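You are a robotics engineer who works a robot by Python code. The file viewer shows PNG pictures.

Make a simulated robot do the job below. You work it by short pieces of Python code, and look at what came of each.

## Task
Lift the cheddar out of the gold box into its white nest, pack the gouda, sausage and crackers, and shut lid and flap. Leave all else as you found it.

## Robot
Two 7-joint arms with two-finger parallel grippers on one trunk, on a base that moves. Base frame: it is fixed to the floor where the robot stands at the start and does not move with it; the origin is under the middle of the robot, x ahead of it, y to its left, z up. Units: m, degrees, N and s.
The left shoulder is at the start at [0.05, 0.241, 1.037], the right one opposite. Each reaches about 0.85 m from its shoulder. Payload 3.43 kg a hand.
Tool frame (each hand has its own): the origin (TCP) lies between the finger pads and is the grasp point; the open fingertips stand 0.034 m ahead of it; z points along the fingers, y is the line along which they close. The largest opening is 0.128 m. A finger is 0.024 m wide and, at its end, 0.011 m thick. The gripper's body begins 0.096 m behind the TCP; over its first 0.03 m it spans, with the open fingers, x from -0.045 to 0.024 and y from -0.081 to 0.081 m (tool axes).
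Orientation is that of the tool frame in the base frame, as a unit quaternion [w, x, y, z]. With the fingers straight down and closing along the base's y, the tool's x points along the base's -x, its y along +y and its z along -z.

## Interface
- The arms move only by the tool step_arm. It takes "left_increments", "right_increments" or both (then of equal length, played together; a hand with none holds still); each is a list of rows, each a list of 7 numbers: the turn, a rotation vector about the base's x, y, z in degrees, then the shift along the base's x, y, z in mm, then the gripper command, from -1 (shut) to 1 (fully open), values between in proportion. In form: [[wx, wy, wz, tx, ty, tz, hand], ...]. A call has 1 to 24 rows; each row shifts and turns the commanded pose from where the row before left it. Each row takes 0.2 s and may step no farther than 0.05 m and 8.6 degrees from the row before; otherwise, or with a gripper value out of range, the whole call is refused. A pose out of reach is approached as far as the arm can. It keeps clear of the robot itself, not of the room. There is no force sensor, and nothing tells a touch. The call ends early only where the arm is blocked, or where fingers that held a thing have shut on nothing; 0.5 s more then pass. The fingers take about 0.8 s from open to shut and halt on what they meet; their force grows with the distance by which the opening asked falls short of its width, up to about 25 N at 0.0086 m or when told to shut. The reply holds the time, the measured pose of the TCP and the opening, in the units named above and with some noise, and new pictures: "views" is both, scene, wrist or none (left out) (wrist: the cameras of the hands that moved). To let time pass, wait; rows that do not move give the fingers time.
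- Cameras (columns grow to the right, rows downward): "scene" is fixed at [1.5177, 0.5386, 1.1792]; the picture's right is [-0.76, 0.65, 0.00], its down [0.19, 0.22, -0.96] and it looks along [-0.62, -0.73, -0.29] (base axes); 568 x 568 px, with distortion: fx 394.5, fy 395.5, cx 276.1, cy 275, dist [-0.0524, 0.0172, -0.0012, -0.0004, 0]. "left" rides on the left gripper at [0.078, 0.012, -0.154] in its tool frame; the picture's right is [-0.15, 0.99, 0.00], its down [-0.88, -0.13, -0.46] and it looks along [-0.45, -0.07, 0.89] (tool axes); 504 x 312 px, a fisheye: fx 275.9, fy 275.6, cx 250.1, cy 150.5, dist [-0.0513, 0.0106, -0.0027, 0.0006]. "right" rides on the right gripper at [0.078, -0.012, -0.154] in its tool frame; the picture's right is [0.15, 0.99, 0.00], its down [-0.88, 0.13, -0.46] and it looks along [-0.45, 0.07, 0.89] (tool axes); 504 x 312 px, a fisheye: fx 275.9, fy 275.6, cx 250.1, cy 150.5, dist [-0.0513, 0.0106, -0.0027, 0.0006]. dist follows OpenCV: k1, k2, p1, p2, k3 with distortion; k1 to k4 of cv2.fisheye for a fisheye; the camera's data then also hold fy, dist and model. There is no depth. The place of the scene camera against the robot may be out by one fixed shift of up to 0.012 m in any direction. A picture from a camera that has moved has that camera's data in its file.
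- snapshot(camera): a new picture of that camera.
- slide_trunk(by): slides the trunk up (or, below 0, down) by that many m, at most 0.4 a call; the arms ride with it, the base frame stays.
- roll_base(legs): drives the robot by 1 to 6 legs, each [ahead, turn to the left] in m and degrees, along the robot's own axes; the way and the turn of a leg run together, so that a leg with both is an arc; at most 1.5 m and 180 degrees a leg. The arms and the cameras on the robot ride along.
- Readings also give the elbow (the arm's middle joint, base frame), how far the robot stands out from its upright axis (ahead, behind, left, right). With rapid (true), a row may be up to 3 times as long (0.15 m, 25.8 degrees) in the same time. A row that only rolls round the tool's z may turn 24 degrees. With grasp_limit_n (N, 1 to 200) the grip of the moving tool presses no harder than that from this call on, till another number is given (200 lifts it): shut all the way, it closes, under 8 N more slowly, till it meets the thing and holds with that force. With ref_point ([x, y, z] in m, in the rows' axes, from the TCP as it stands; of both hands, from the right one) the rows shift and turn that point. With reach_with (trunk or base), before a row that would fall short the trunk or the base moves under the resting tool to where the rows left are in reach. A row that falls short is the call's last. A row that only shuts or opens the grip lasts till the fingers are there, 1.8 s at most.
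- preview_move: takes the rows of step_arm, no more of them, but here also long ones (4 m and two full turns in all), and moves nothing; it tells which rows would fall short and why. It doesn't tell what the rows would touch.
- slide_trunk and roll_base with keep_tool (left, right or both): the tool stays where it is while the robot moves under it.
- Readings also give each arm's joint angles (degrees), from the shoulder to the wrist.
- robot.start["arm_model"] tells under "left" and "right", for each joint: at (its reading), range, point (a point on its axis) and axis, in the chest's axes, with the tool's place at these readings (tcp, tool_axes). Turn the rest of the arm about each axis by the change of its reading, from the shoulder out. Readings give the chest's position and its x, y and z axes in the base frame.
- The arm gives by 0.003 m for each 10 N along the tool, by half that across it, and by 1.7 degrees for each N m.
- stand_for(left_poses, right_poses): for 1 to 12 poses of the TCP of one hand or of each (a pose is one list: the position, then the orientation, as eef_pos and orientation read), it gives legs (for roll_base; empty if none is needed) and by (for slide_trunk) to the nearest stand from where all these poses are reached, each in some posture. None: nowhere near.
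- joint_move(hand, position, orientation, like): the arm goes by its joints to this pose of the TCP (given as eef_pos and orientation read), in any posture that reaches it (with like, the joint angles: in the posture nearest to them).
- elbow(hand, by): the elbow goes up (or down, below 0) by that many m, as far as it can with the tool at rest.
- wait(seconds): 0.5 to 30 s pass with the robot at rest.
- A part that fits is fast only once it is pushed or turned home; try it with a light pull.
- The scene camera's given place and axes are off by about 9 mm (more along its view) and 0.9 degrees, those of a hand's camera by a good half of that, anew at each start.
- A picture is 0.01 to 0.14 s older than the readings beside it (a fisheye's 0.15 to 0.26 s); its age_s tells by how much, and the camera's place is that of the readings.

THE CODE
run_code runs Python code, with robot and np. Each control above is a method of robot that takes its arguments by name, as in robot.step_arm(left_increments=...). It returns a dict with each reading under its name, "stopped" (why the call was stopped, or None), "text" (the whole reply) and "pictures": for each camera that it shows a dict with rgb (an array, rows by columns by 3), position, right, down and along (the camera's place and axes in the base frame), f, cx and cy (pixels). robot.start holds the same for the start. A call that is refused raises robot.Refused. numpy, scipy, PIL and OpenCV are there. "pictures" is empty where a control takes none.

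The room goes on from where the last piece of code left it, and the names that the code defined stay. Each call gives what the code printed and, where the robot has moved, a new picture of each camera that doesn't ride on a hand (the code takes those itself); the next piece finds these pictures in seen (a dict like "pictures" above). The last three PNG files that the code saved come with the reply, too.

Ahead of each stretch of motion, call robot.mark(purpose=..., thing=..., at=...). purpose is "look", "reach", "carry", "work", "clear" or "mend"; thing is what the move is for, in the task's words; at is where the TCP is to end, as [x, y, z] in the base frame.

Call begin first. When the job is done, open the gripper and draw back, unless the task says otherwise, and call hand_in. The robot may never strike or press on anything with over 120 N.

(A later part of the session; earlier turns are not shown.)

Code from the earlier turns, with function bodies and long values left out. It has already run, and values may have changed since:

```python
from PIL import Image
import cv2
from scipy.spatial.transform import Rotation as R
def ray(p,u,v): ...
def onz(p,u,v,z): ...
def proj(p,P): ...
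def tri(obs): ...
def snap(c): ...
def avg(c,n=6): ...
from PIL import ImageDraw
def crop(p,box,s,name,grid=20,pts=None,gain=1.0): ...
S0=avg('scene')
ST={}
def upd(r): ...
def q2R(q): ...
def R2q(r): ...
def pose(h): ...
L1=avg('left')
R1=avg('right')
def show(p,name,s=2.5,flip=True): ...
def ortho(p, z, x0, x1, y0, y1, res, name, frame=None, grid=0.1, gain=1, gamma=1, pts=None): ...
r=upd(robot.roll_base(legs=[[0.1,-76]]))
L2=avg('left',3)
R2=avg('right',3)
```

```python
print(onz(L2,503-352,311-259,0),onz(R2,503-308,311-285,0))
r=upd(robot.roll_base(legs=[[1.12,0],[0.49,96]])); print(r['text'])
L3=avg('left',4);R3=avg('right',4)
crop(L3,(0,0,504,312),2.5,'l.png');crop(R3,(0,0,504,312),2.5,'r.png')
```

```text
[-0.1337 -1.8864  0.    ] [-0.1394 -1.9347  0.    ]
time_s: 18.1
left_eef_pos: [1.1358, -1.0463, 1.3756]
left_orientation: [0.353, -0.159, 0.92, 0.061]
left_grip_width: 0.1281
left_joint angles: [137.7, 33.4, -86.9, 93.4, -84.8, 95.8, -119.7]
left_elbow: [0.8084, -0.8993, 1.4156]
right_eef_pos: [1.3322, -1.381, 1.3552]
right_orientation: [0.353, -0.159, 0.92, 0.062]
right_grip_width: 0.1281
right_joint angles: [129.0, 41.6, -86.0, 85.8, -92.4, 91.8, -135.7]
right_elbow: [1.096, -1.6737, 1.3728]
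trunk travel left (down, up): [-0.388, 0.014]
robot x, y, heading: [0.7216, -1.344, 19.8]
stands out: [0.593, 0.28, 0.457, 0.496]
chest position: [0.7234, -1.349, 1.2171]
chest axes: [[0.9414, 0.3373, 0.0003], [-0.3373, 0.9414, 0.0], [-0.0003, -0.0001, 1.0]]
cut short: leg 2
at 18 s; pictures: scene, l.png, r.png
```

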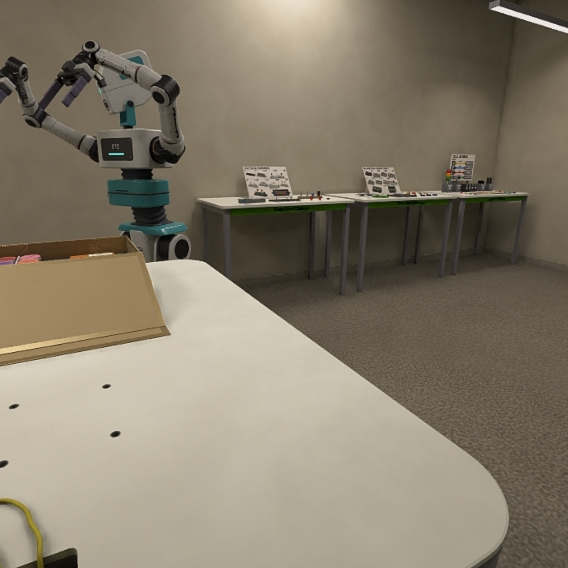

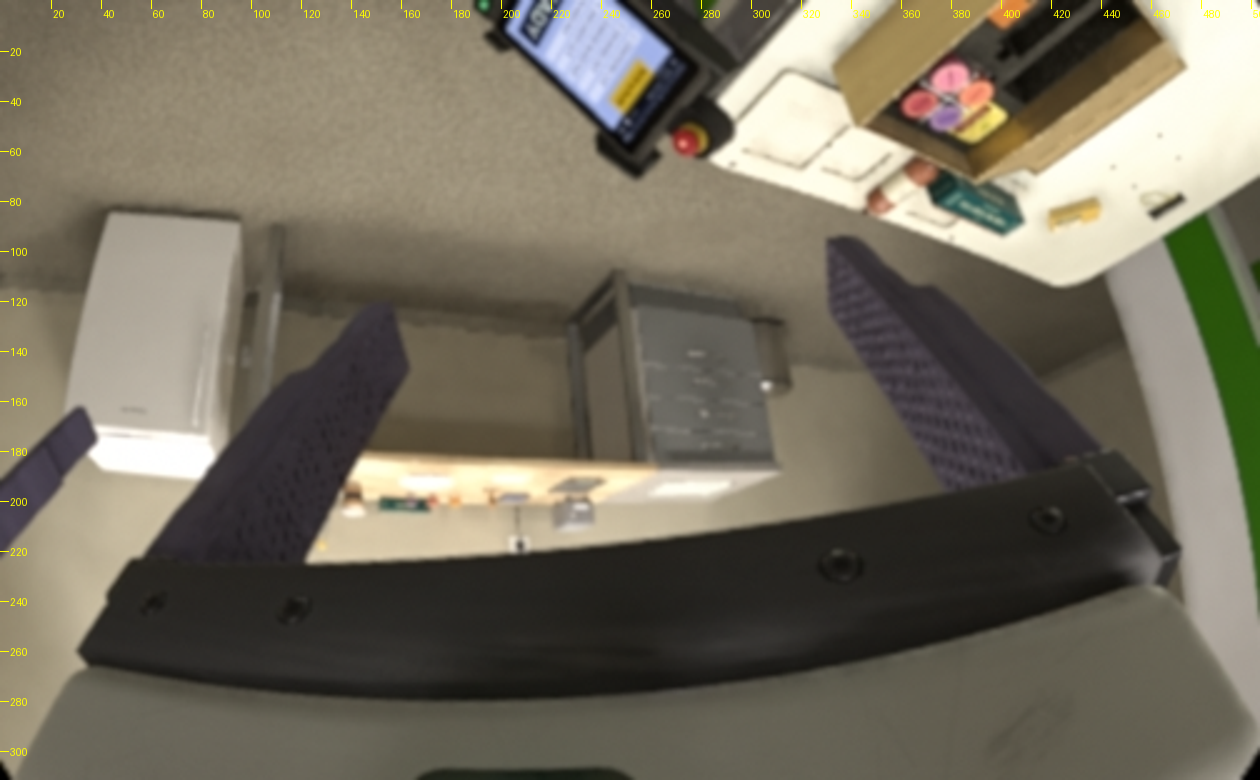

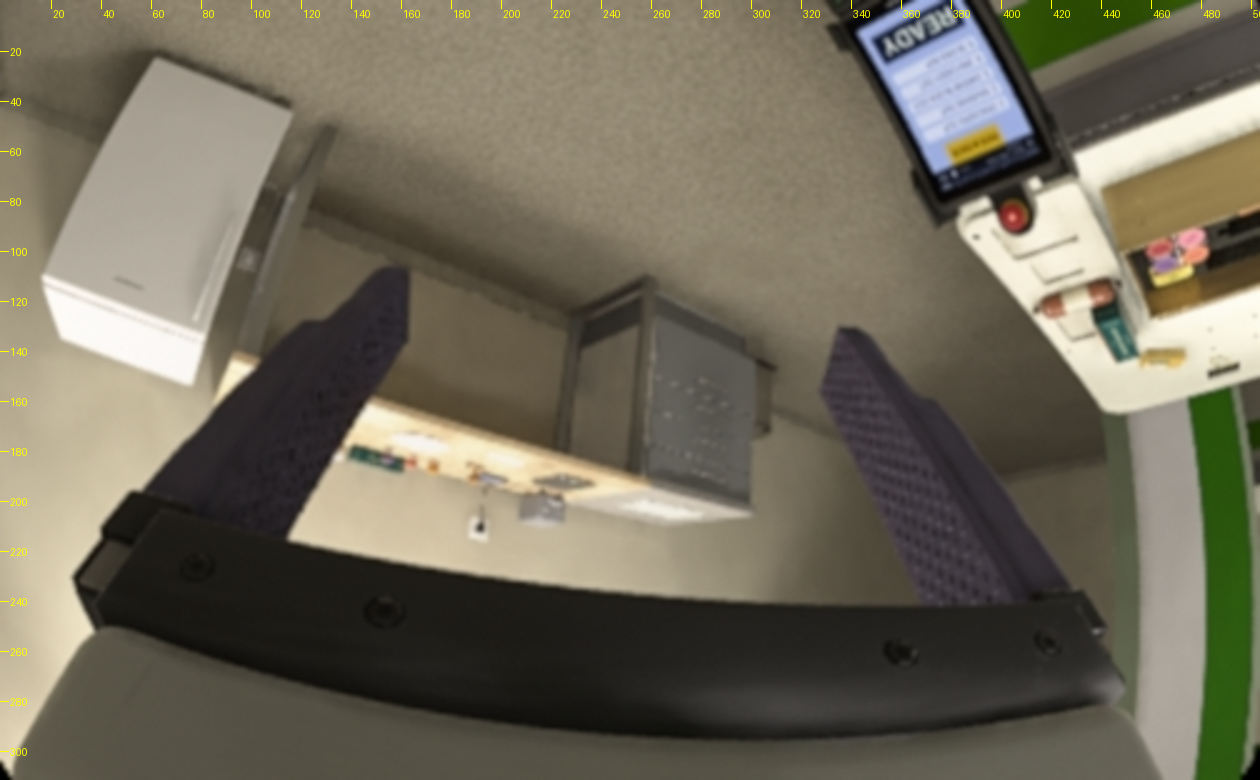

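```python
print(r['stopped'], {k:v for k,v in r.items() if 'cut' in k})
TH=np.radians(-12.5);A=np.array([np.cos(TH),np.sin(TH),0]);B=np.array([-np.sin(TH),np.cos(TH),0]);Z=np.array([0,0,1.]);T0=np.array([0.865,-0.635,0])
MT=np.stack([A,B,Z])
def W(p): return np.array(p,float)@MT+T0
def Tb(P): return (np.array(P,float)-T0)@MT.T
ortho(L3,0.86,0.2,1.0,-0.1,1.0,0.001,'a.png',frame=W,gamma=2.0)
crop(L3,(270,0,480,125),6,'l.png',grid=10);crop(R3,(364,50,504,175),8,'r.png',grid=10)
for nm,o in [('estop',[(L3,274,56),(R3,405,86),(L1,86.5,167.5),(R1,106,129)]),('scr far out',[(L3,251,58),(R3,379,80)]),('scr far in',[(L3,279,25),(R3,421,62)]),('scr near out',[(L3,201,11),(R3,341,11)]),('bump',[(L3,254,70),(R3,375,90)]),('bump2',[(L3,195,18),(R3,332,14)])]:
    X,e=tri(o);print(nm,Tb(X),e)
print('cable start',Tb(tri([(L2,503-70,311-263),(R2,503-31,311-197),(R1,88,63)])[0]))
print('robot',Tb([0.7216,-1.344,0]))
```

```text
None {'cut short': 'leg 2'}
estop [ 0.6721 -0.0735  0.9654] [array([-0.3,  2.7]), array([ 0.8, -1.4]), array([0.2, 2.1]), array([ 0.5, -3. ])]
scr far out [ 0.7424 -0.1009  0.926 ] [array([0.5, 3. ]), array([ 0.5, -3. ])]
scr far in [ 0.5993 -0.089   0.9167] [array([0.4, 2.3]), array([ 0.3, -2.1])]
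scr near out [ 0.7517 -0.2508  0.7472] [array([0.5, 1.9]), array([ 0.2, -2. ])]
bump [ 0.7725 -0.0784  0.9402] [array([0.4, 2.2]), array([ 0.3, -2.2])]
bump2 [ 0.7795 -0.2619  0.7537] [array([0.4, 1.6]), array([ 0.2, -1.7])]
cable start [ 0.6263 -0.2856  0.6667]
robot [ 0.0135 -0.7232  0.    ]
at 18 s; pictures: a.png, l.png, r.png
```

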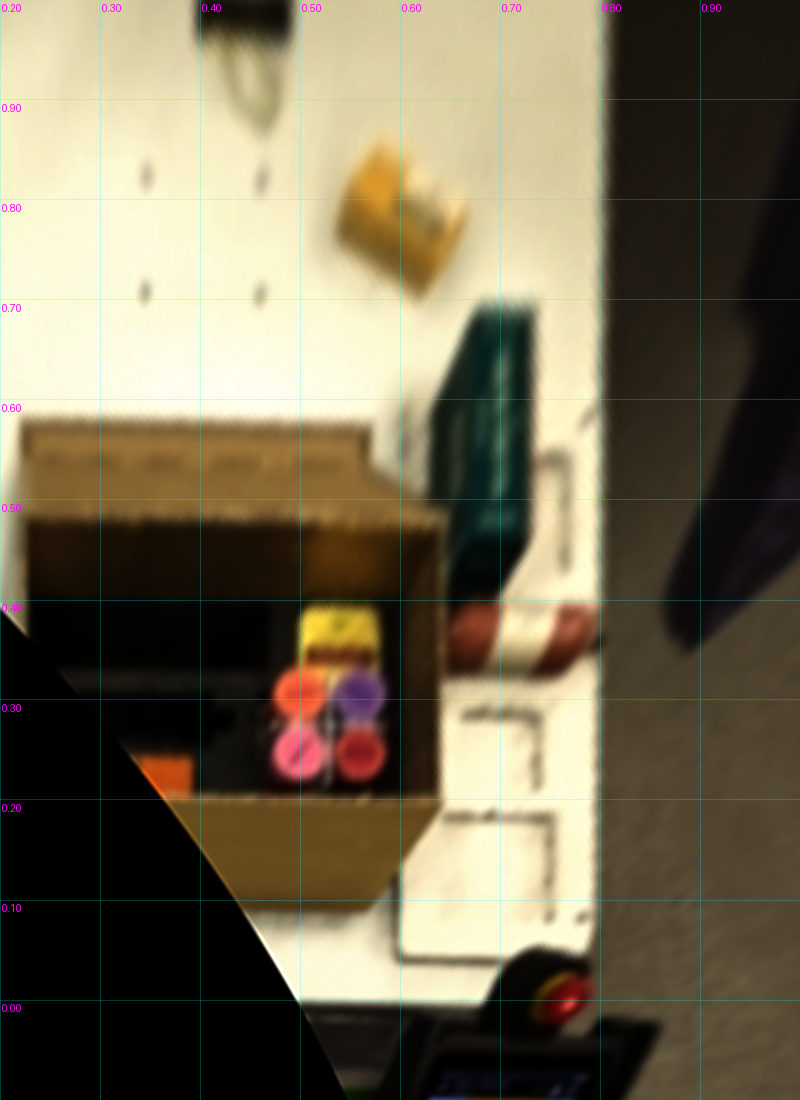

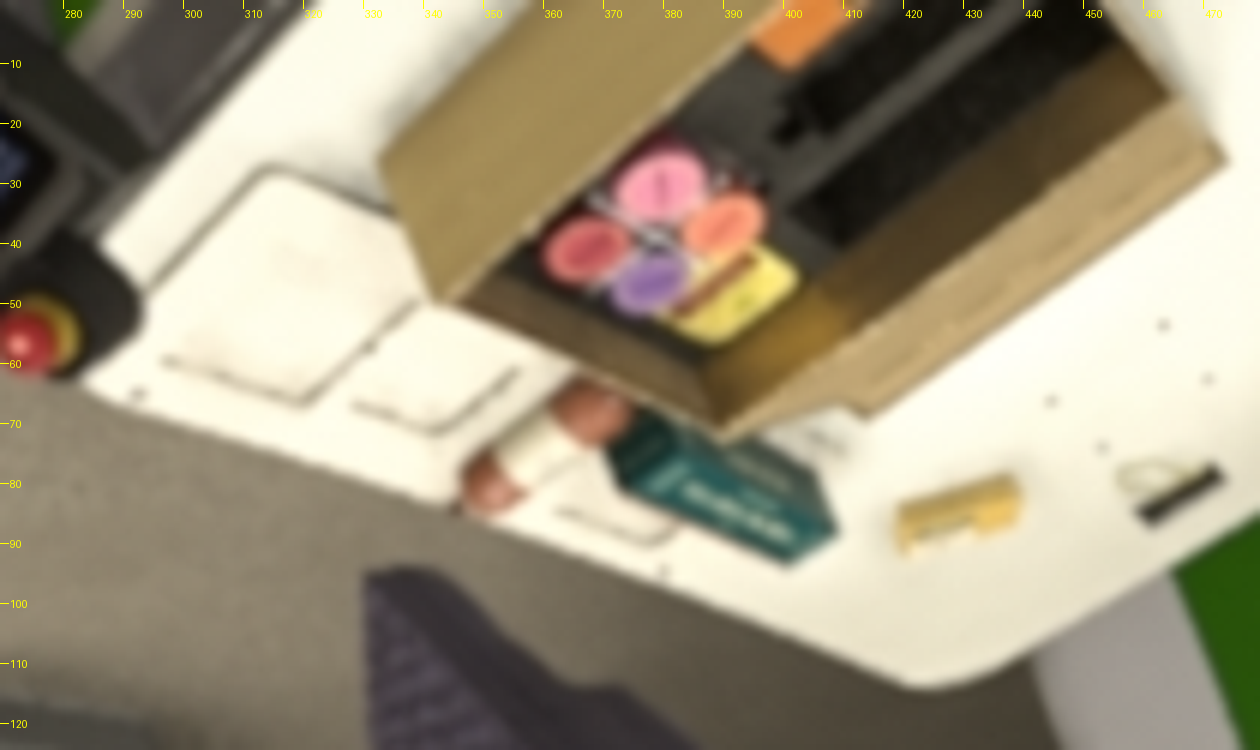

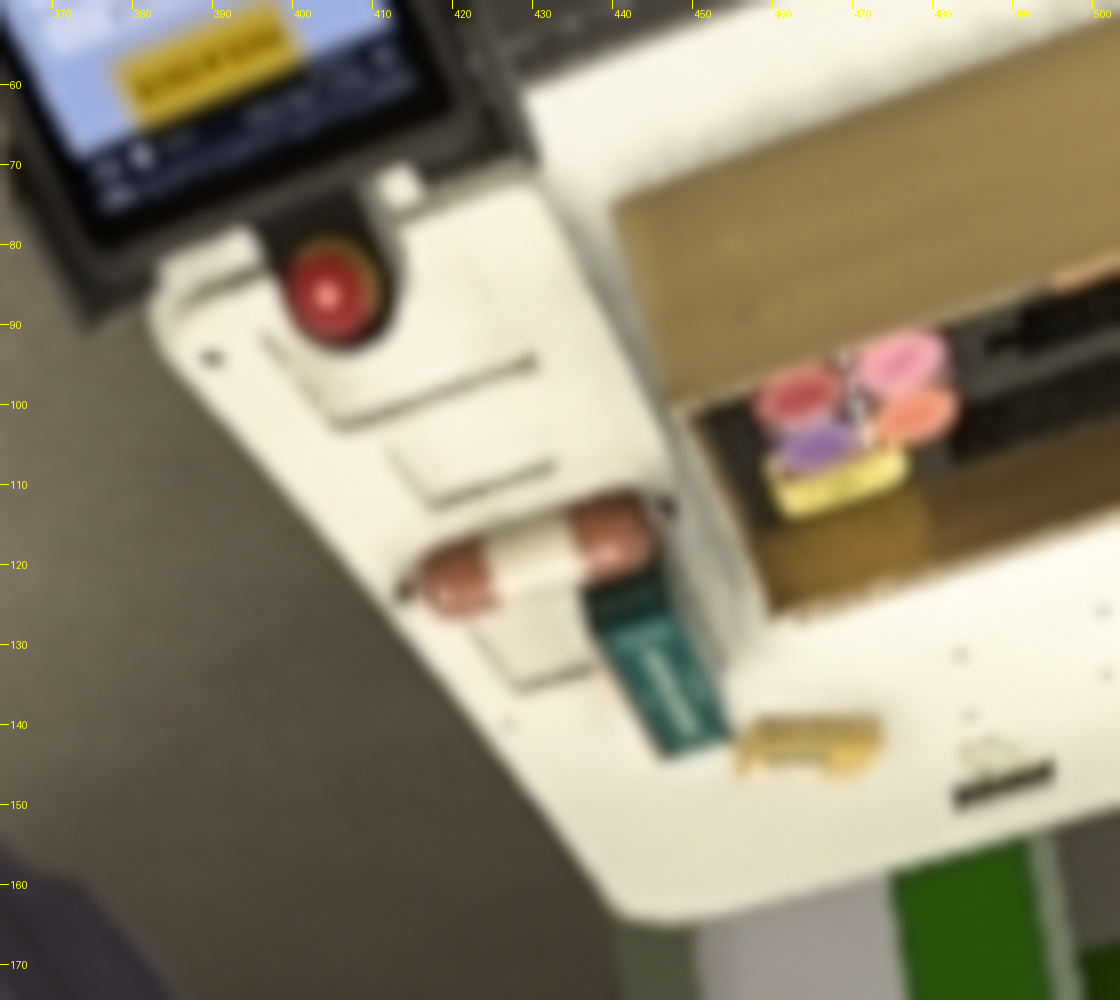

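```python
def onplane(p,u,v,P0,n):
    d=ray(p,u,v);o=p['position'];return o+d*((P0-o)@n)/(d@n)
h=np.radians(-76.9);f=np.array([np.cos(h),np.sin(h),0]);l=np.array([-np.sin(h),np.cos(h),0]);c=np.array([0.075,-0.0586,0])
for nm,u,v,y in [('knee',408,368,0.18),('waist',430,205,0.1),('chest',431,160,0.1),('hip',438,265,0.1),('wheel back',484,410,-0.2),('hipback',511,258,0.1),('headback',521,50,0)]:
    P=onplane(S0,u,v,c+y*l,l);print(nm,(P-c)@f,P[2])
for nm,u,v,x in [('wheel',533,445,0),('knee',515,405,0.12),('hip',548,270,0),('hip2',541,295,0.05)]:
    print(nm,onplane(S0,u,v,np.array([x,0,0]),np.array([1,0,0.])))
for nm,o in [('gouda',[(L3,429,85),(R3,465,143),(L1,231,138),(R1,280,139.5)]),('saus end1',[(L3,345,84),(R3,414,123.5)]),('crack top far out',[(L3,401,93.5),(R3,446,144.5)]),('crack top far in',[(L3,409,88),(R3,455,142),(L1,198,154),(R1,242,146)]),('nest5 corner',[(L3,378,90),(R3,428.5,135.5)]),('screw',[(L3,292,65),(R3,390,94)]),('screw2',[(L3,380,95),(R3,427,140)]),('box corner',[(L3,342,50),(R3,447,100)]),('box corner',[(L3,332,26),(R3,440,75)])]:
    X,e=tri(o);print(nm,Tb(X),e)
print([Tb(onz(L3,u,v,0.85))[:2] for u,v in [(290,67),(370,93),(410,110)]],[Tb(onz(R3,u,v,0.85))[:2] for u,v in [(385,96),(413,126),(436,157)]])
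def ori(yaw,tilt=0):
    # yaw: table-frame heading of the side opposite to the camera; tilt: fingers lean toward that heading
    return R.from_euler('z',yaw+np.degrees(TH),degrees=True)*R.from_euler('y',-tilt,degrees=True)*q2R([0,0,1,0])
ps=[((0.31,0.15,0.93),180),((0.34,0.29,0.93),180),((0.72,0.48,0.92),90),((0.58,0.76,0.92),145),((0.68,0.33,0.9),180),((0.64,0.47,0.92),90)]
print(robot.stand_for(left_poses=[list(W(p))+R2q(ori(y)) for p,y in ps]))
```

```text
knee 0.12031182521648968 0.4150339398698577
waist 0.12795831349896933 1.0185329766201499
chest 0.14016707992911817 1.1708887168979878
hip 0.07704150004028856 0.8084553506767982
wheel back -0.13019369186344967 0.10751043728925036
hipback -0.14895705952286137 0.8684207753217894
headback -0.07644614371272011 1.5055289704136885
wheel [-0.      0.2608  0.1498]
knee [0.12   0.2025 0.352 ]
hip [0.     0.1874 0.8188]
hip2 [0.05   0.1936 0.7427]
gouda [0.5989 0.7605 0.8681] [array([-0.5,  0.9]), array([ 0.6, -1.3]), array([0.5, 1.6]), array([ 0.2, -1.1])]
saus end1 [0.7843 0.3347 0.879 ] [array([0.2, 1.4]), array([ 0.2, -1.3])]
crack top far out [0.6984 0.618  0.901 ] [array([0.2, 1.3]), array([ 0.2, -1.2])]
crack top far in [0.6393 0.5833 0.9218] [array([-0.5,  2.7]), array([0.8, 0.1]), array([-0. ,  0.1]), array([ 0.1, -2.3])]
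nest5 corner [0.7759 0.5559 0.8546] [array([0.2, 1.3]), array([ 0.2, -1.1])]
screw [0.7846 0.0825 0.8645] [array([0.3, 1.7]), array([ 0.2, -1.6])]
screw2 [0.7976 0.5953 0.859 ] [array([0.1, 1.2]), array([ 0.2, -1.1])]
box corner [0.5789 0.1047 0.9504] [array([0.3, 1.8]), array([ 0.3, -1.6])]
box corner [0.5769 0.1006 0.8523] [array([0.3, 1.7]), array([ 0.2, -1.5])]
[array([0.8037, 0.0883]), array([0.8095, 0.5349]), array([0.8241, 0.9285])] [array([0.8211, 0.1139]), array([0.8188, 0.4245]), array([0.8325, 0.9298])]
{'stopped': None, 'text': 'legs: None\nby: None', 'legs': None, 'by': None, 'pictures': {}}
at 18 s; pictures: scene
```

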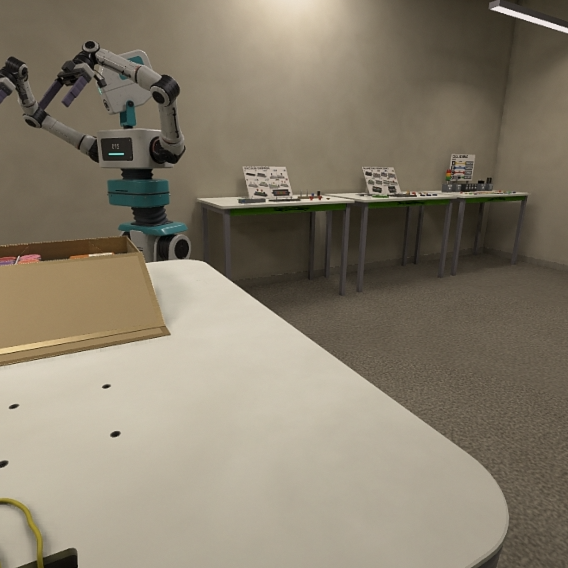

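```python
print('cable',[Tb(onplane(R2,503-u/2,311-v/2,W([0.62,0,0]),A)) for u,v in [(85,450),(100,520),(85,560)]])
print('counter',[Tb(onz(R3,u,v,0))[:2] for u,v in [(228,127),(258,110),(298,135),(132,50),(115,42)]],Tb(onz(L3,445,110,0.85)))
from scipy.optimize import least_squares
AM=robot.start['arm_model']
def fk(h,q):
    m=AM[h];Rm=np.eye(3);t=np.zeros(3);pts=[]
    for i in range(7):
        p=np.array(m['point'][i]);ax=np.array(m['axis'][i],float);ax/=np.linalg.norm(ax)
        pts.append(Rm@p+t)
        Ri=cv2.Rodrigues(ax*np.radians(q[i]-m['at'][i]))[0]
        t=t+Rm@(p-Ri@p);Rm=Rm@Ri
    return Rm@np.array(m['tcp'])+t, Rm@np.array(m['tool_axes']).T, pts
def chest(a,b,hd,z=1.217): return W([a,b,z]),R.from_euler('z',hd+np.degrees(TH),degrees=True).as_matrix()
def curchest(): return np.array(ST['chest position']),np.array(ST['chest axes']).T
def ik(h,P,Rt,ch,q0,w=0.02):
    c,Rc=ch;p=Rc.T@(P-c);Rl=Rc.T@Rt.as_matrix();rg=np.array(AM[h]['range']);mid=rg.mean(1);hw=(rg[:,1]-rg[:,0])/2
    def res(q):
        a,Ra,_=fk(h,q)
        return np.r_[(a-p)*100,R.from_matrix(Ra@Rl.T).as_rotvec()*20,w*10*((q-mid)/hw)**5,w*(q-q0)/100]
    s=least_squares(res,np.clip(q0,rg[:,0]+.1,rg[:,1]-.1),bounds=(rg[:,0],rg[:,1]),max_nfev=80)
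    a,Ra,pts=fk(h,s.x)
    return s.x,np.linalg.norm(a-p),np.degrees(R.from_matrix(Ra@Rl.T).magnitude()),Tb(c+Rc@pts[3])
c,Rc=curchest();print(c+Rc@fk('left',ST['left_joint angles'])[0],ST['left_eef_pos'])
ch=chest(1.08,0.465,150)
q=np.array(ST['left_joint angles'])
for nm,p,y,t in [('ched up',(0.31,0.15,1.05),180,12),('ched',(0.31,0.15,0.93),180,12),('nest up',(0.73,0.49,1.03),90,12),('nest',(0.73,0.49,0.92),90,12),('gouda',(0.6,0.76,0.9),145,12),('saus',(0.68,0.33,0.9),180,12),('saus up',(0.68,0.33,1.02),180,12),('crack',(0.66,0.48,0.92),90,12),('crack up',(0.66,0.48,1.04),90,12),('cr box',(0.34,0.29,0.93),180,12)]:
    q,e,er,el=ik('left',W(p),ori(y,t),ch,q);print(nm,q.round(),round(e,4),round(er,1),el.round(2))
```

```text
cable [array([ 0.62  , -0.3149,  0.4766]), array([ 0.62  , -0.2758,  0.2067]), array([ 0.62  , -0.1525,  0.0825])]
counter [array([3.063 , 0.7979]), array([2.4774, 0.7786]), array([2.5725, 1.4928]), array([ 2.4364, -0.6306]), array([ 2.4234, -0.802 ])] [0.7022 1.2138 0.85  ]
[ 1.1349 -1.0475  1.3767] [1.1358, -1.0463, 1.3756]
ched up [ 103.   66.  -97.   47.  -91.   85. -169.] 0.0 0.0 [0.66 0.11 1.25]
ched [  81.   66.  -88.   47.  -91.   71. -169.] 0.0 0.0 [0.66 0.11 1.2 ]
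nest up [  99.   57.  -88.  139.  -85.   81. -157.] 0.0 0.0 [0.63 0.16 1.25]
nest [  92.   55. -109.  138. -107.   67. -154.] 0.0 0.0 [0.63 0.17 1.22]
gouda [  84.    4.  -98.   65. -102.   74. -120.] 0.0 0.0 [0.65 0.44 1.18]
saus [  68.   84.  -92.  144. -121.   80.  -86.] 0.0076 2.2 [0.72 0.04 1.2 ]
saus up [ 116.   85. -106.  144.  -89.   95.  -91.] 0.0128 4.3 [0.72 0.04 1.23]
crack [  95.   60. -111.  128.  -99.   64. -171.] 0.0 0.0 [0.64 0.14 1.23]
crack up [  74.   59.  -60.  128.  -88.   96. -172.] 0.0002 0.1 [0.64 0.15 1.18]
cr box [  84.   62.  -92.   67.  -97.   73. -143.] 0.0 0.0 [0.64 0.13 1.2 ]
at 18 s; pictures: none, as the robot has not moved
```

```python
def basep():
    x,y,h=ST['robot x, y, heading'];t=Tb([x,y,0]);return np.array([t[0],t[1],h-np.degrees(TH)])
def simlegs(s,legs):
    a,b,h=s
    for d,t in legs:
        h0=np.radians(h);tt=np.radians(t)
        if abs(tt)<1e-6: a+=d*np.cos(h0);b+=d*np.sin(h0)
        else: rr=d/tt;a+=rr*(np.sin(h0+tt)-np.sin(h0));b+=-rr*(np.cos(h0+tt)-np.cos(h0))
        h+=t
    return np.array([a,b,h])
legs=[[0.12,-42],[0.53,0],[1.10,99]]
print(basep(),simlegs(basep(),legs))
robot.mark(purpose='reach',thing='cheddar',at=list(W([0.58,0.5,1.37])))
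r=upd(robot.roll_base(legs=legs)); print(r['text'],basep())
L4=avg('left',3);R4=avg('right',3)
show(L4,'l.png',2);show(R4,'r.png',2)
```

```text
[ 0.0135 -0.7232 32.3   ] [ 1.3948 -0.1698 89.3   ]
time_s: 28.7
left_eef_pos: [2.2045, -0.6076, 1.3764]
left_orientation: [0.283, -0.571, 0.739, 0.219]
left_grip_width: 0.1281
left_joint angles: [137.7, 33.3, -86.8, 93.4, -84.9, 95.9, -119.7]
left_elbow: [1.8979, -0.796, 1.4142]
right_eef_pos: [2.5913, -0.6335, 1.3559]
right_orientation: [0.283, -0.571, 0.739, 0.22]
right_grip_width: 0.1281
right_joint angles: [129.0, 41.5, -86.0, 85.7, -92.4, 91.8, -135.8]
right_elbow: [2.6971, -0.9969, 1.3711]
trunk travel left (down, up): [-0.388, 0.014]
robot x, y, heading: [2.2203, -1.1158, 75.5]
stands out: [0.594, 0.28, 0.457, 0.496]
chest position: [2.2209, -1.1178, 1.2163]
chest axes: [[0.2512, 0.9679, -0.0002], [-0.9679, 0.2512, 0.0], [0.0, 0.0002, 1.0]]
cut short: leg 3 [ 1.4272 -0.1761 88.    ]
at 29 s; pictures: scene, l.png, r.png
```

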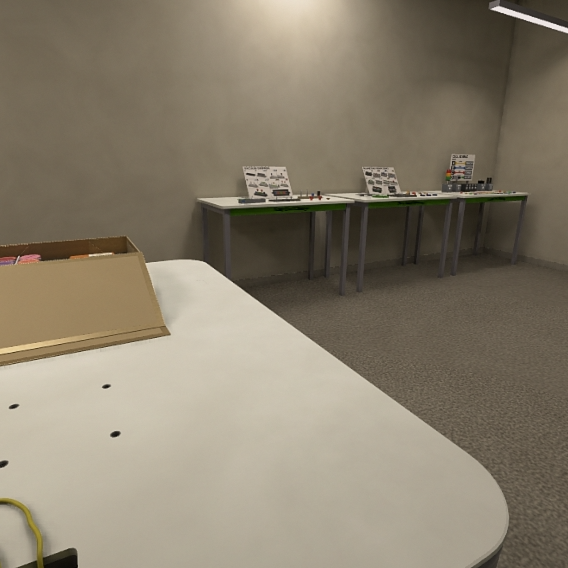

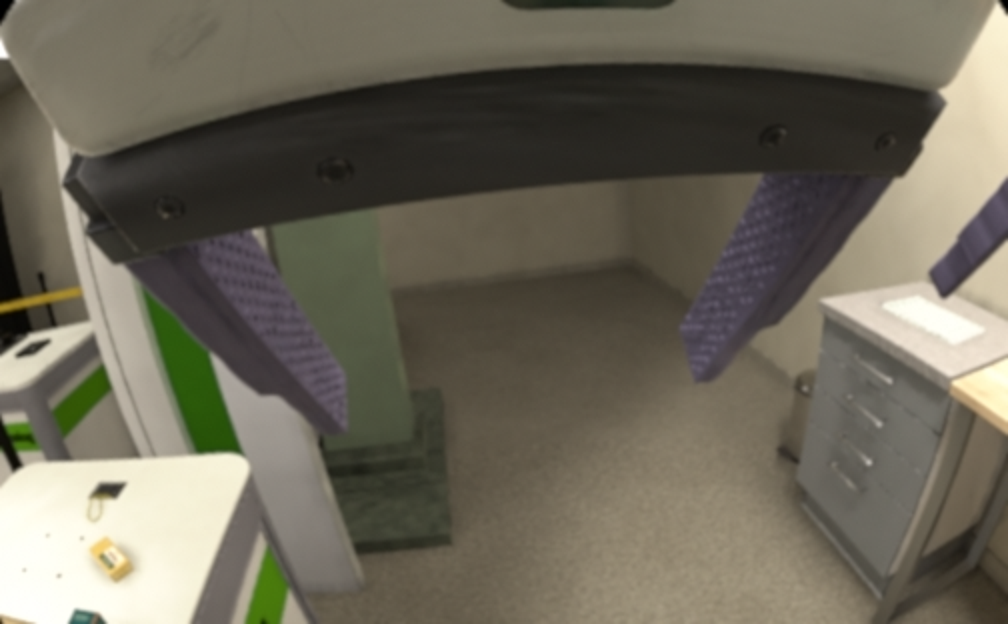

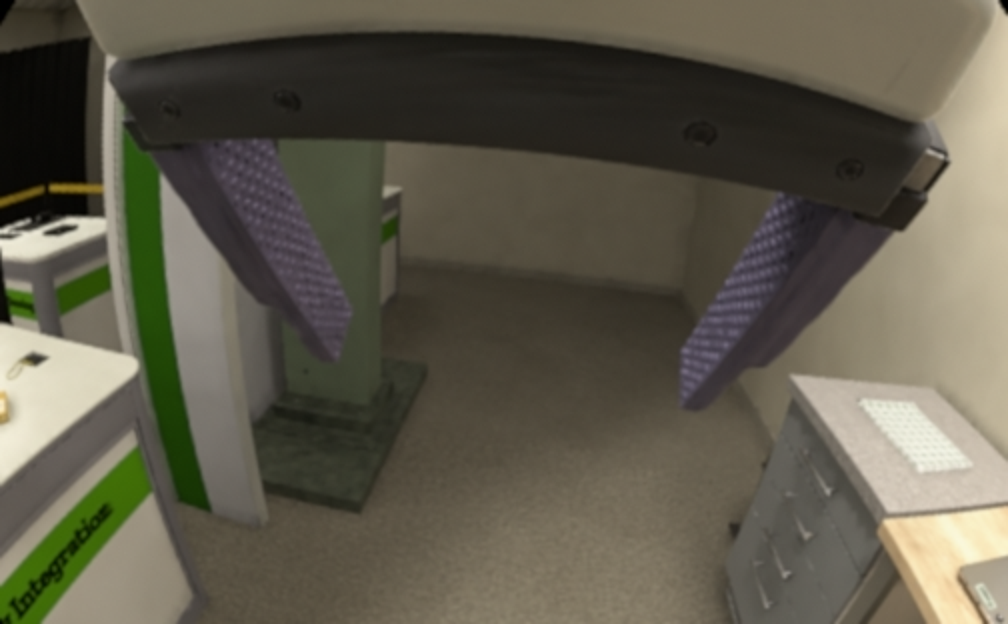

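```python
print([Tb(onz(L4,503.5-u/2,311.5-v/2,0.85))[:2] for u,v in [(247,478),(193,620)]],[Tb(onz(R4,503.5-u/2,311.5-v/2,0.85))[:2] for u,v in [(130,378),(2,483)]])
s=basep()
sol=least_squares(lambda x:np.r_[(simlegs(s,[[x[0],x[1]],[x[2],x[3]]])-[1.085,0.385,150])*[100,100,1],(x[2]-0.25)*100],[0.4,40,0.25,20]).x
print(sol)
r=upd(robot.roll_base(legs=[[float(sol[0]),float(sol[1])]])); print(r['stopped'],r.get('cut short'),basep())
L5=avg('left',4);R5=avg('right',4)
crop(L5,(0,0,504,312),2.5,'l.png');crop(R5,(0,0,504,312),2.5,'r.png')
```

```text
[array([0.8266, 1.0262]), array([0.8217, 0.6434])] [array([0.8201, 1.0567]), array([0.8156, 0.608 ])]
[ 0.442  44.2593  0.25   17.7407]
None None [  1.2845   0.2218 131.    ]
at 31 s; pictures: scene, l.png, r.png
```

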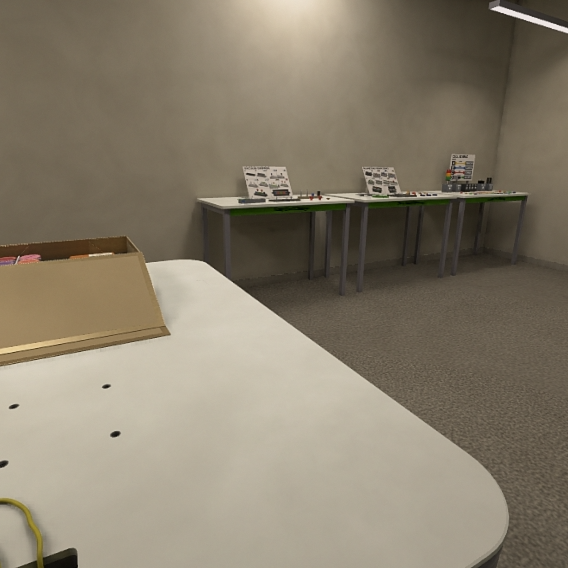

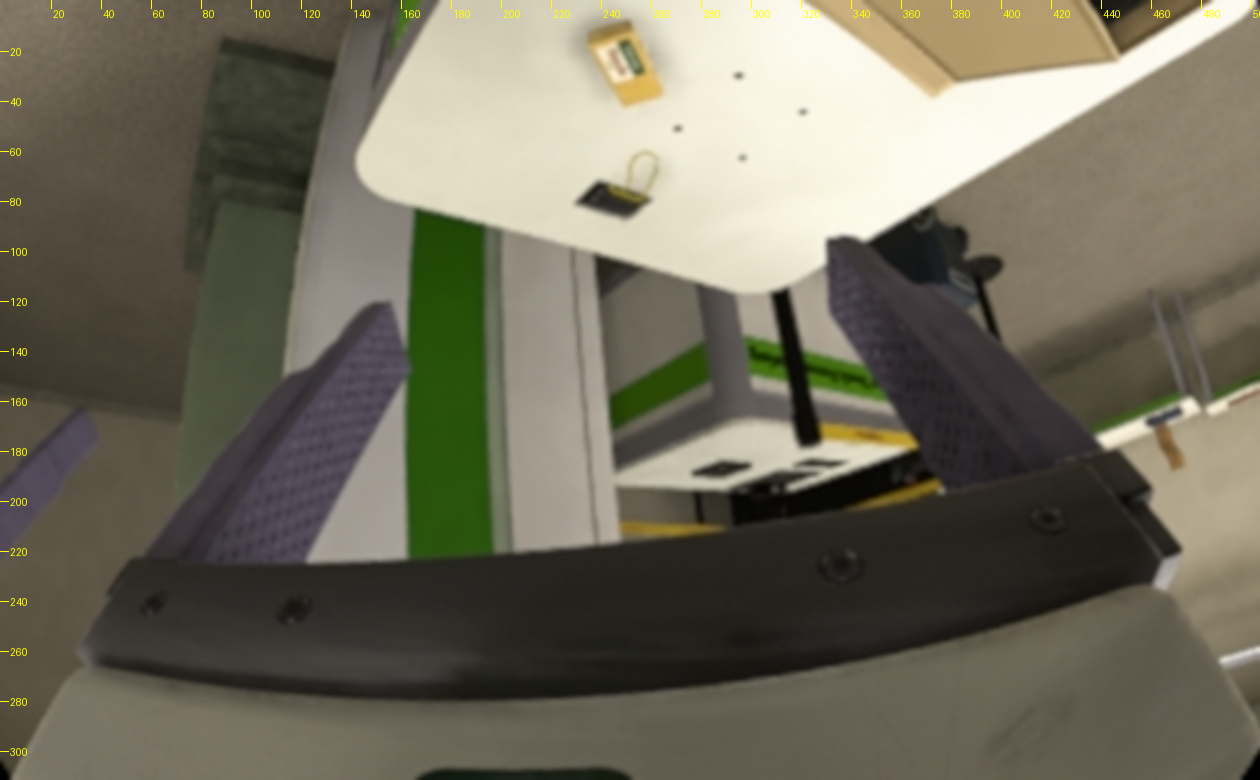

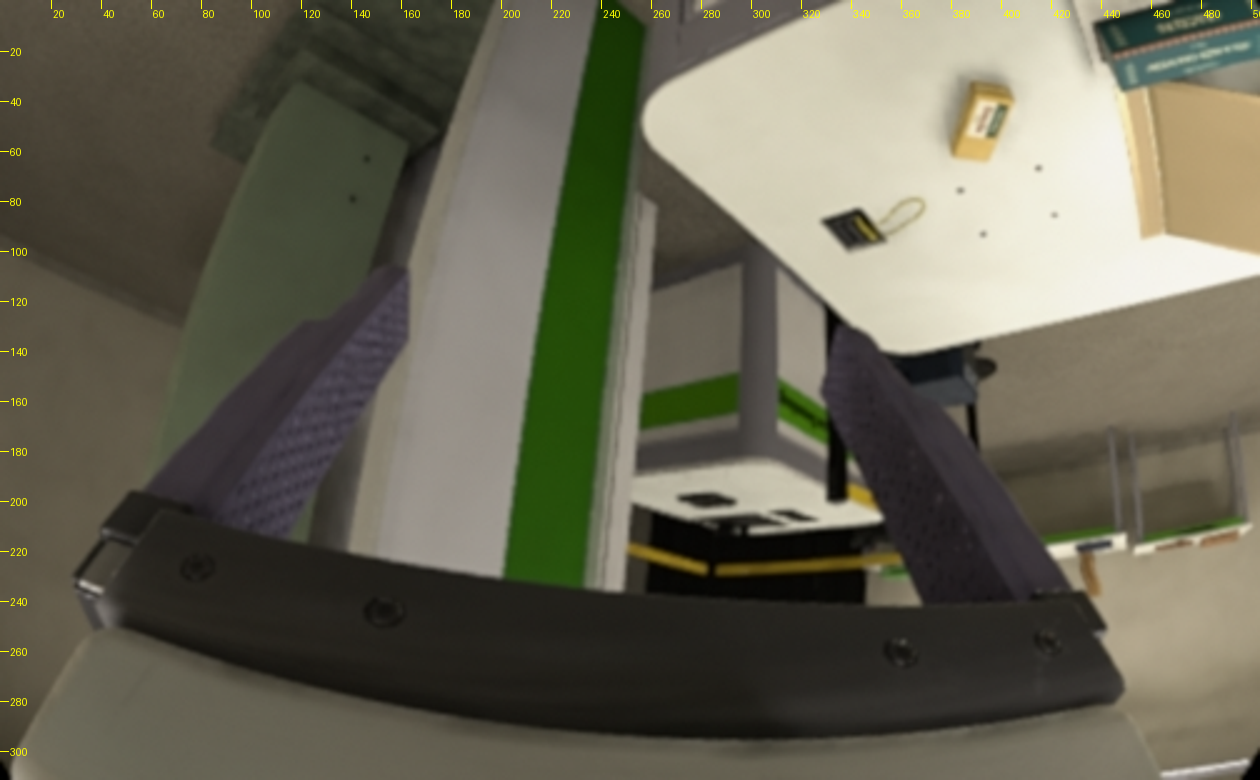

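```python
print([Tb(onz(L5,u,v,0.85))[:2] for u,v in [(174,1),(145,54)]],[Tb(onz(R5,u,v,0.85))[:2] for u,v in [(328,1),(268,32)]])
r=upd(robot.roll_base(legs=[[0.255,20.5]])); print(r['text'],basep())
L6=avg('left',4);R6=avg('right',4)
crop(L6,(0,0,504,312),2.5,'l.png');crop(R6,(0,0,504,312),2.5,'r.png')
```

```text
[array([0.8279, 0.7909]), array([0.8318, 1.0231])] [array([0.8206, 0.8593]), array([0.8145, 1.0587])]
time_s: 33.8
left_eef_pos: [1.5504, -0.2926, 1.377]
left_orientation: [-0.126, 0.873, -0.328, -0.337]
left_grip_width: 0.1281
left_joint angles: [137.7, 33.3, -86.7, 93.4, -84.8, 96.0, -119.6]
left_elbow: [1.5785, -0.6513, 1.4192]
right_eef_pos: [1.7464, 0.0445, 1.3555]
right_orientation: [-0.125, 0.874, -0.329, -0.335]
right_grip_width: 0.1281
right_joint angles: [128.9, 41.6, -85.9, 85.9, -92.4, 91.9, -135.7]
right_elbow: [2.1163, -0.0208, 1.3712]
trunk travel left (down, up): [-0.388, 0.014]
robot x, y, heading: [2.0144, -0.5029, 139.1]
stands out: [0.593, 0.28, 0.457, 0.497]
chest position: [2.0141, -0.5041, 1.2157]
chest axes: [[-0.754, 0.6569, 0.0003], [-0.6569, -0.754, 0.0002], [0.0004, -0.0001, 1.0]] [  1.0936   0.3777 151.6   ]
at 34 s; pictures: scene, l.png, r.png
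```

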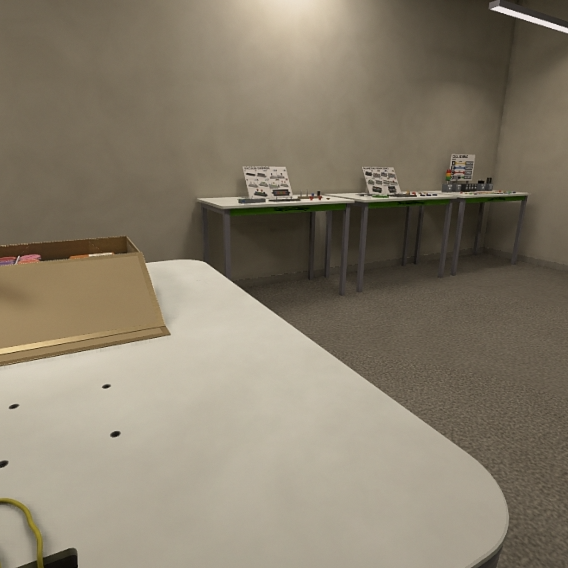

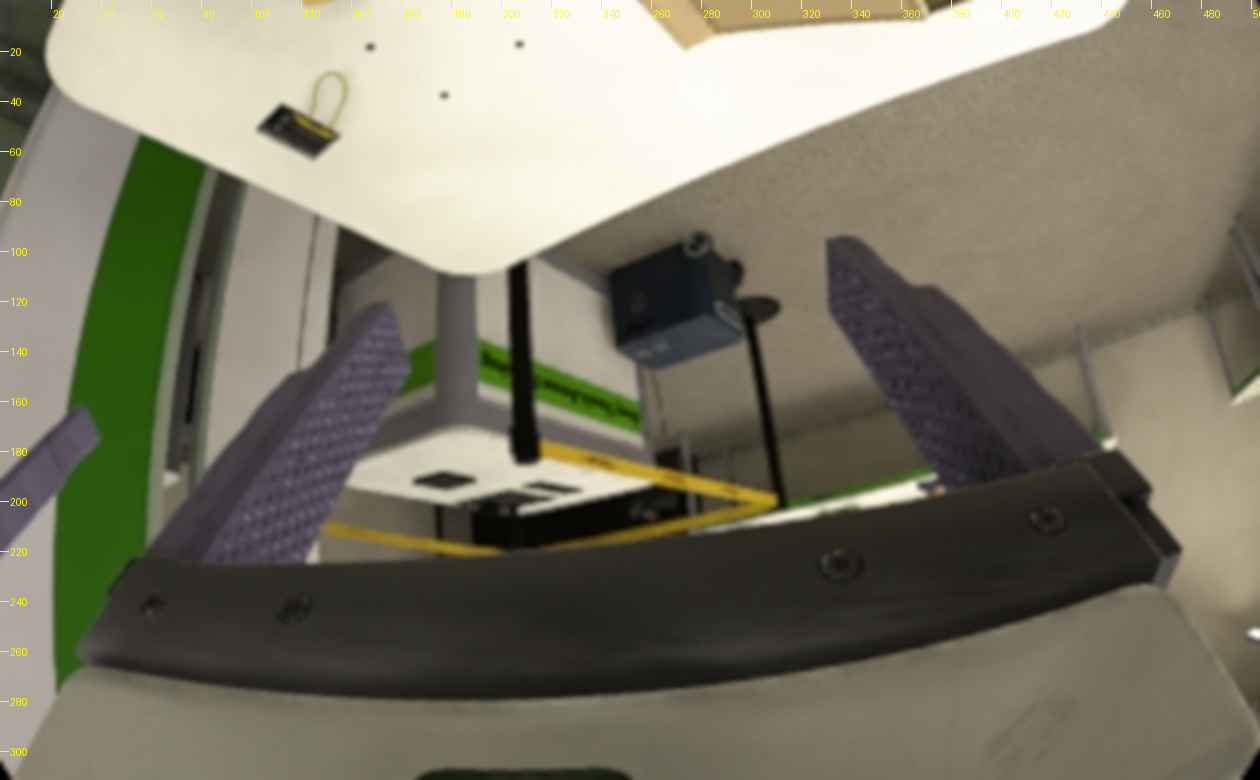

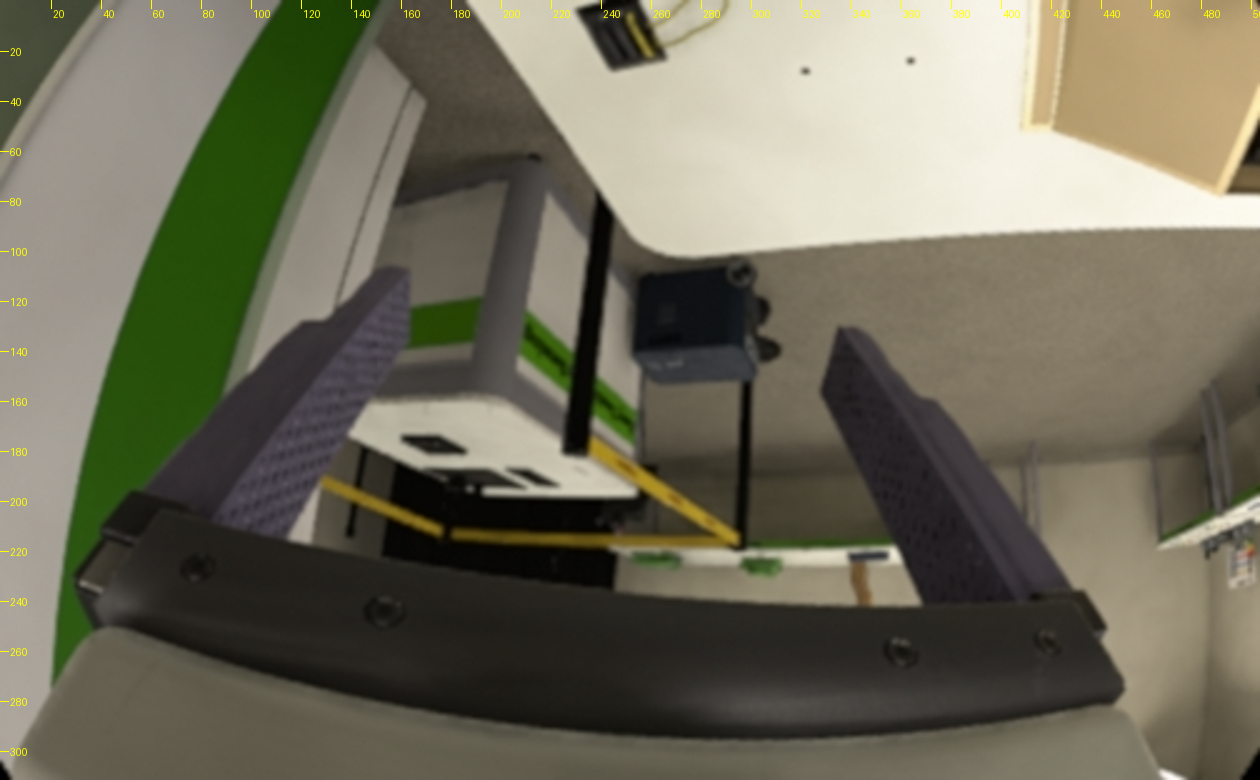

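```python
print(robot.snapshot(camera='left')['text'])
from scipy.spatial.transform import Slerp
def gcmd(w): return float(np.clip(w/0.128*2-1,-1,1))
GR={'left':1.0,'right':1.0}
def plan(h,wps,v=0.04,w=8.0,start=None,blend=0.0):
    # wps: list of (table pos, Rotation, grip cmd or None[, v])
    P,Q=start if start is not None else pose(h); g=GR[h]; Ps=[P];Qs=[Q];Gs=[g]
    for wp in wps:
        P1=W(wp[0]);Q1=wp[1];g1=g if wp[2] is None else wp[2];vv=wp[3] if len(wp)>3 else v
        n=max(1,int(np.ceil(np.linalg.norm(P1-P)/vv)),int(np.ceil(np.degrees((Q1*Q.inv()).magnitude())/w)))
        rv=(Q1*Q.inv()).as_rotvec()
        for i in range(1,n+1):
            Ps.append(P+(P1-P)*i/n);Qs.append(R.from_rotvec(rv*i/n)*Q);Gs.append(g+(g1-g)*i/n)
        P,Q,g=P1,Q1,g1
    return [[*map(float,np.degrees((Qs[i]*Qs[i-1].inv()).as_rotvec())),*map(float,(Ps[i]-Ps[i-1])*1000),float(Gs[i])] for i in range(1,len(Ps))]
def rep(h):
    P,Q=pose(h);M=MT@Q.as_matrix()
    print(h,'tcp',Tb(P),'z',M[:,2].round(3),'y',M[:,1].round(3),'w',ST[h+'_grip_width'],'q',ST[h+'_joint angles'],'elb',Tb(ST[h+'_elbow']).round(2),'t',ST['time_s'])
def run(h,rows,**kw):
    for i in range(0,len(rows),24):
        part=rows[i:i+24]
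        r=upd(robot.step_arm(**{h+'_increments':part},**kw));GR[h]=part[-1][6]
        extra={k:v for k,v in r.items() if k not in robot.start and 'allow' not in k}
        if r['stopped'] or extra: print('STOP',r['stopped'],extra)
        if r['stopped']: break
    rep(h);return r
def go(h,wps,v=0.04,w=8.0,dry=False,**kw):
    rows=plan(h,wps,v,w)
    if len(rows)<=24: t=robot.preview_move(**{h+'_increments':rows})['text']
    else: t=robot.preview_move(**{h+'_increments':plan(h,[x[:3] for x in wps],0.1,30)})['text']
    if dry or 'every row is in reach' not in t:
        print(len(rows),'rows; PREVIEW:',t);return None
    return run(h,rows,**kw)
robot.mark(purpose='reach',thing='cheddar',at=list(W([0.32,0.15,0.95])))
go('left',[((0.64,0.52,1.23),ori(210,15),None),((0.66,0.52,1.09),ori(270,-5),None)])
L7=avg('left',8)
crop(L7,(0,0,504,240),2.5,'l.png')
ortho(L7,0.86,0.5,0.9,0.0,0.7,0.0006,'a.png',frame=W,grid=0.05,gamma=2)
```

```text
taken
left tcp [0.6605 0.52   1.0911] z [ 0.001  0.087 -0.996] y [ 1.    -0.003  0.   ] w 0.1281 q [124.3, 25.2, -113.8, 98.4, -60.4, 74.3, 2.3] elb [0.67 0.2  1.37] t 37.6
at 38 s; pictures: scene, l.png, a.png
```

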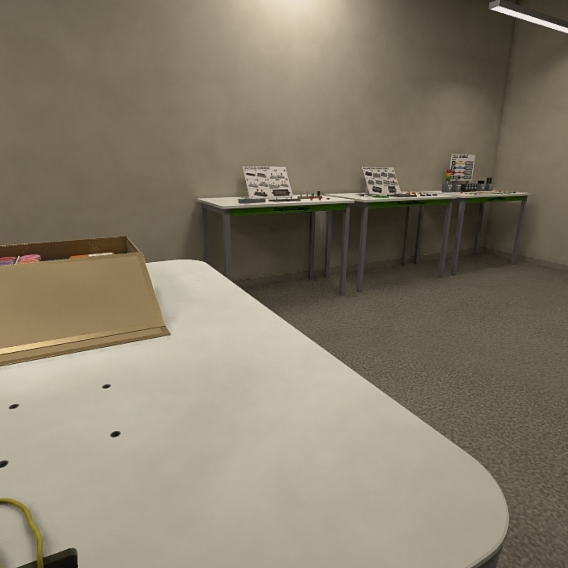

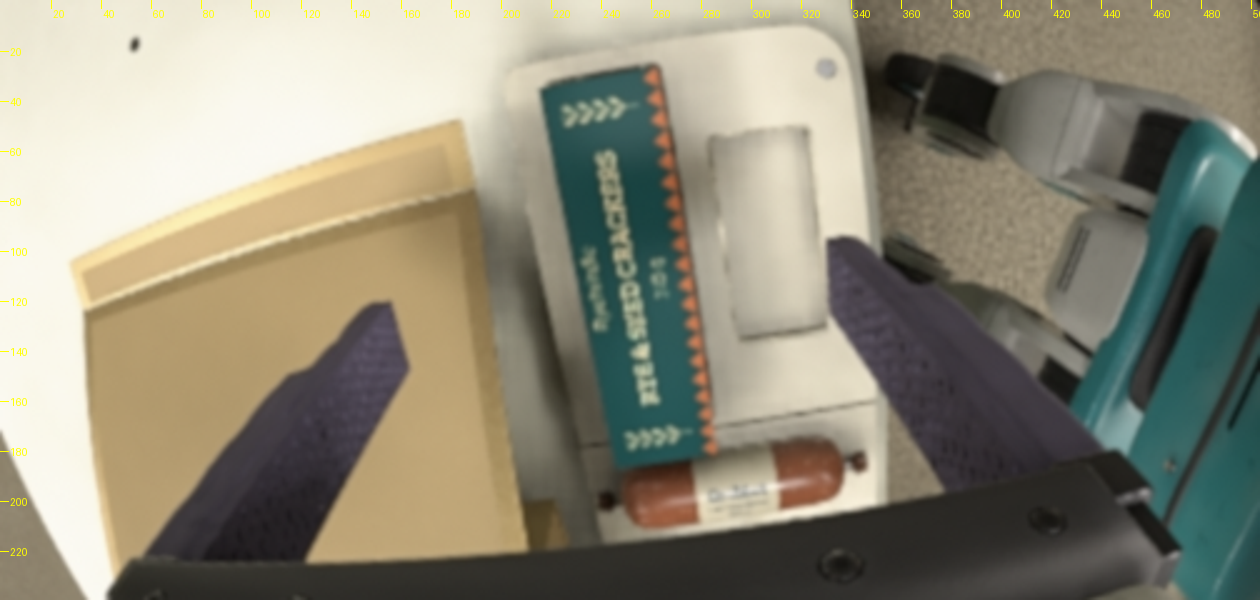

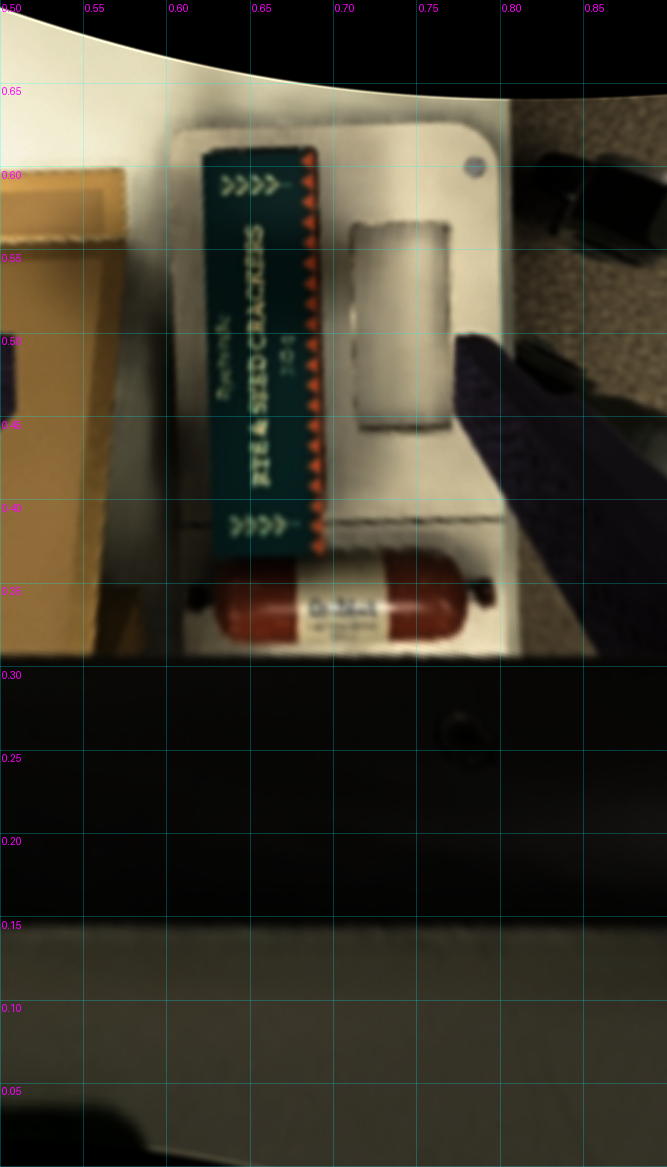

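```python
def shot(h='left',n=10):
    p=avg(h,n);p['tcp']=pose(h)[0];p['Q']=pose(h)[1];p['w']=ST[h+'_grip_width'];return p
L7['tcp'],L7['Q']=pose('left');L7['w']=0.128
go('left',[((0.57,0.39,1.10),ori(320,-10),None)])
L8=shot()
go('left',[((0.37,0.21,1.10),ori(360,-5),None)])
L9=shot()
crop(L8,(0,0,504,240),2.5,'l.png');crop(L9,(0,0,504,240),2.5,'l2.png')
ortho(L9,0.90,0.15,0.65,0.0,0.45,0.0005,'a.png',frame=W,grid=0.05,gamma=0.7)
```

```text
left tcp [0.5696 0.3915 1.0983] z [-0.137  0.113 -0.984] y [ 0.64   0.768 -0.001] w 0.1281 q [133.4, 48.0, -124.2, 107.6, -70.1, 74.7, 39.4] elb [0.68 0.08 1.36] t 39.4
left tcp [0.3685 0.2104 1.1013] z [-0.082 -0.003 -0.997] y [-0.002  1.    -0.003] w 0.1281 q [119.5, 50.0, -122.0, 55.4, -72.4, 89.6, 29.4] elb [0.66 0.08 1.31] t 41.2
at 41 s; pictures: scene, l.png, l2.png, a.png
```

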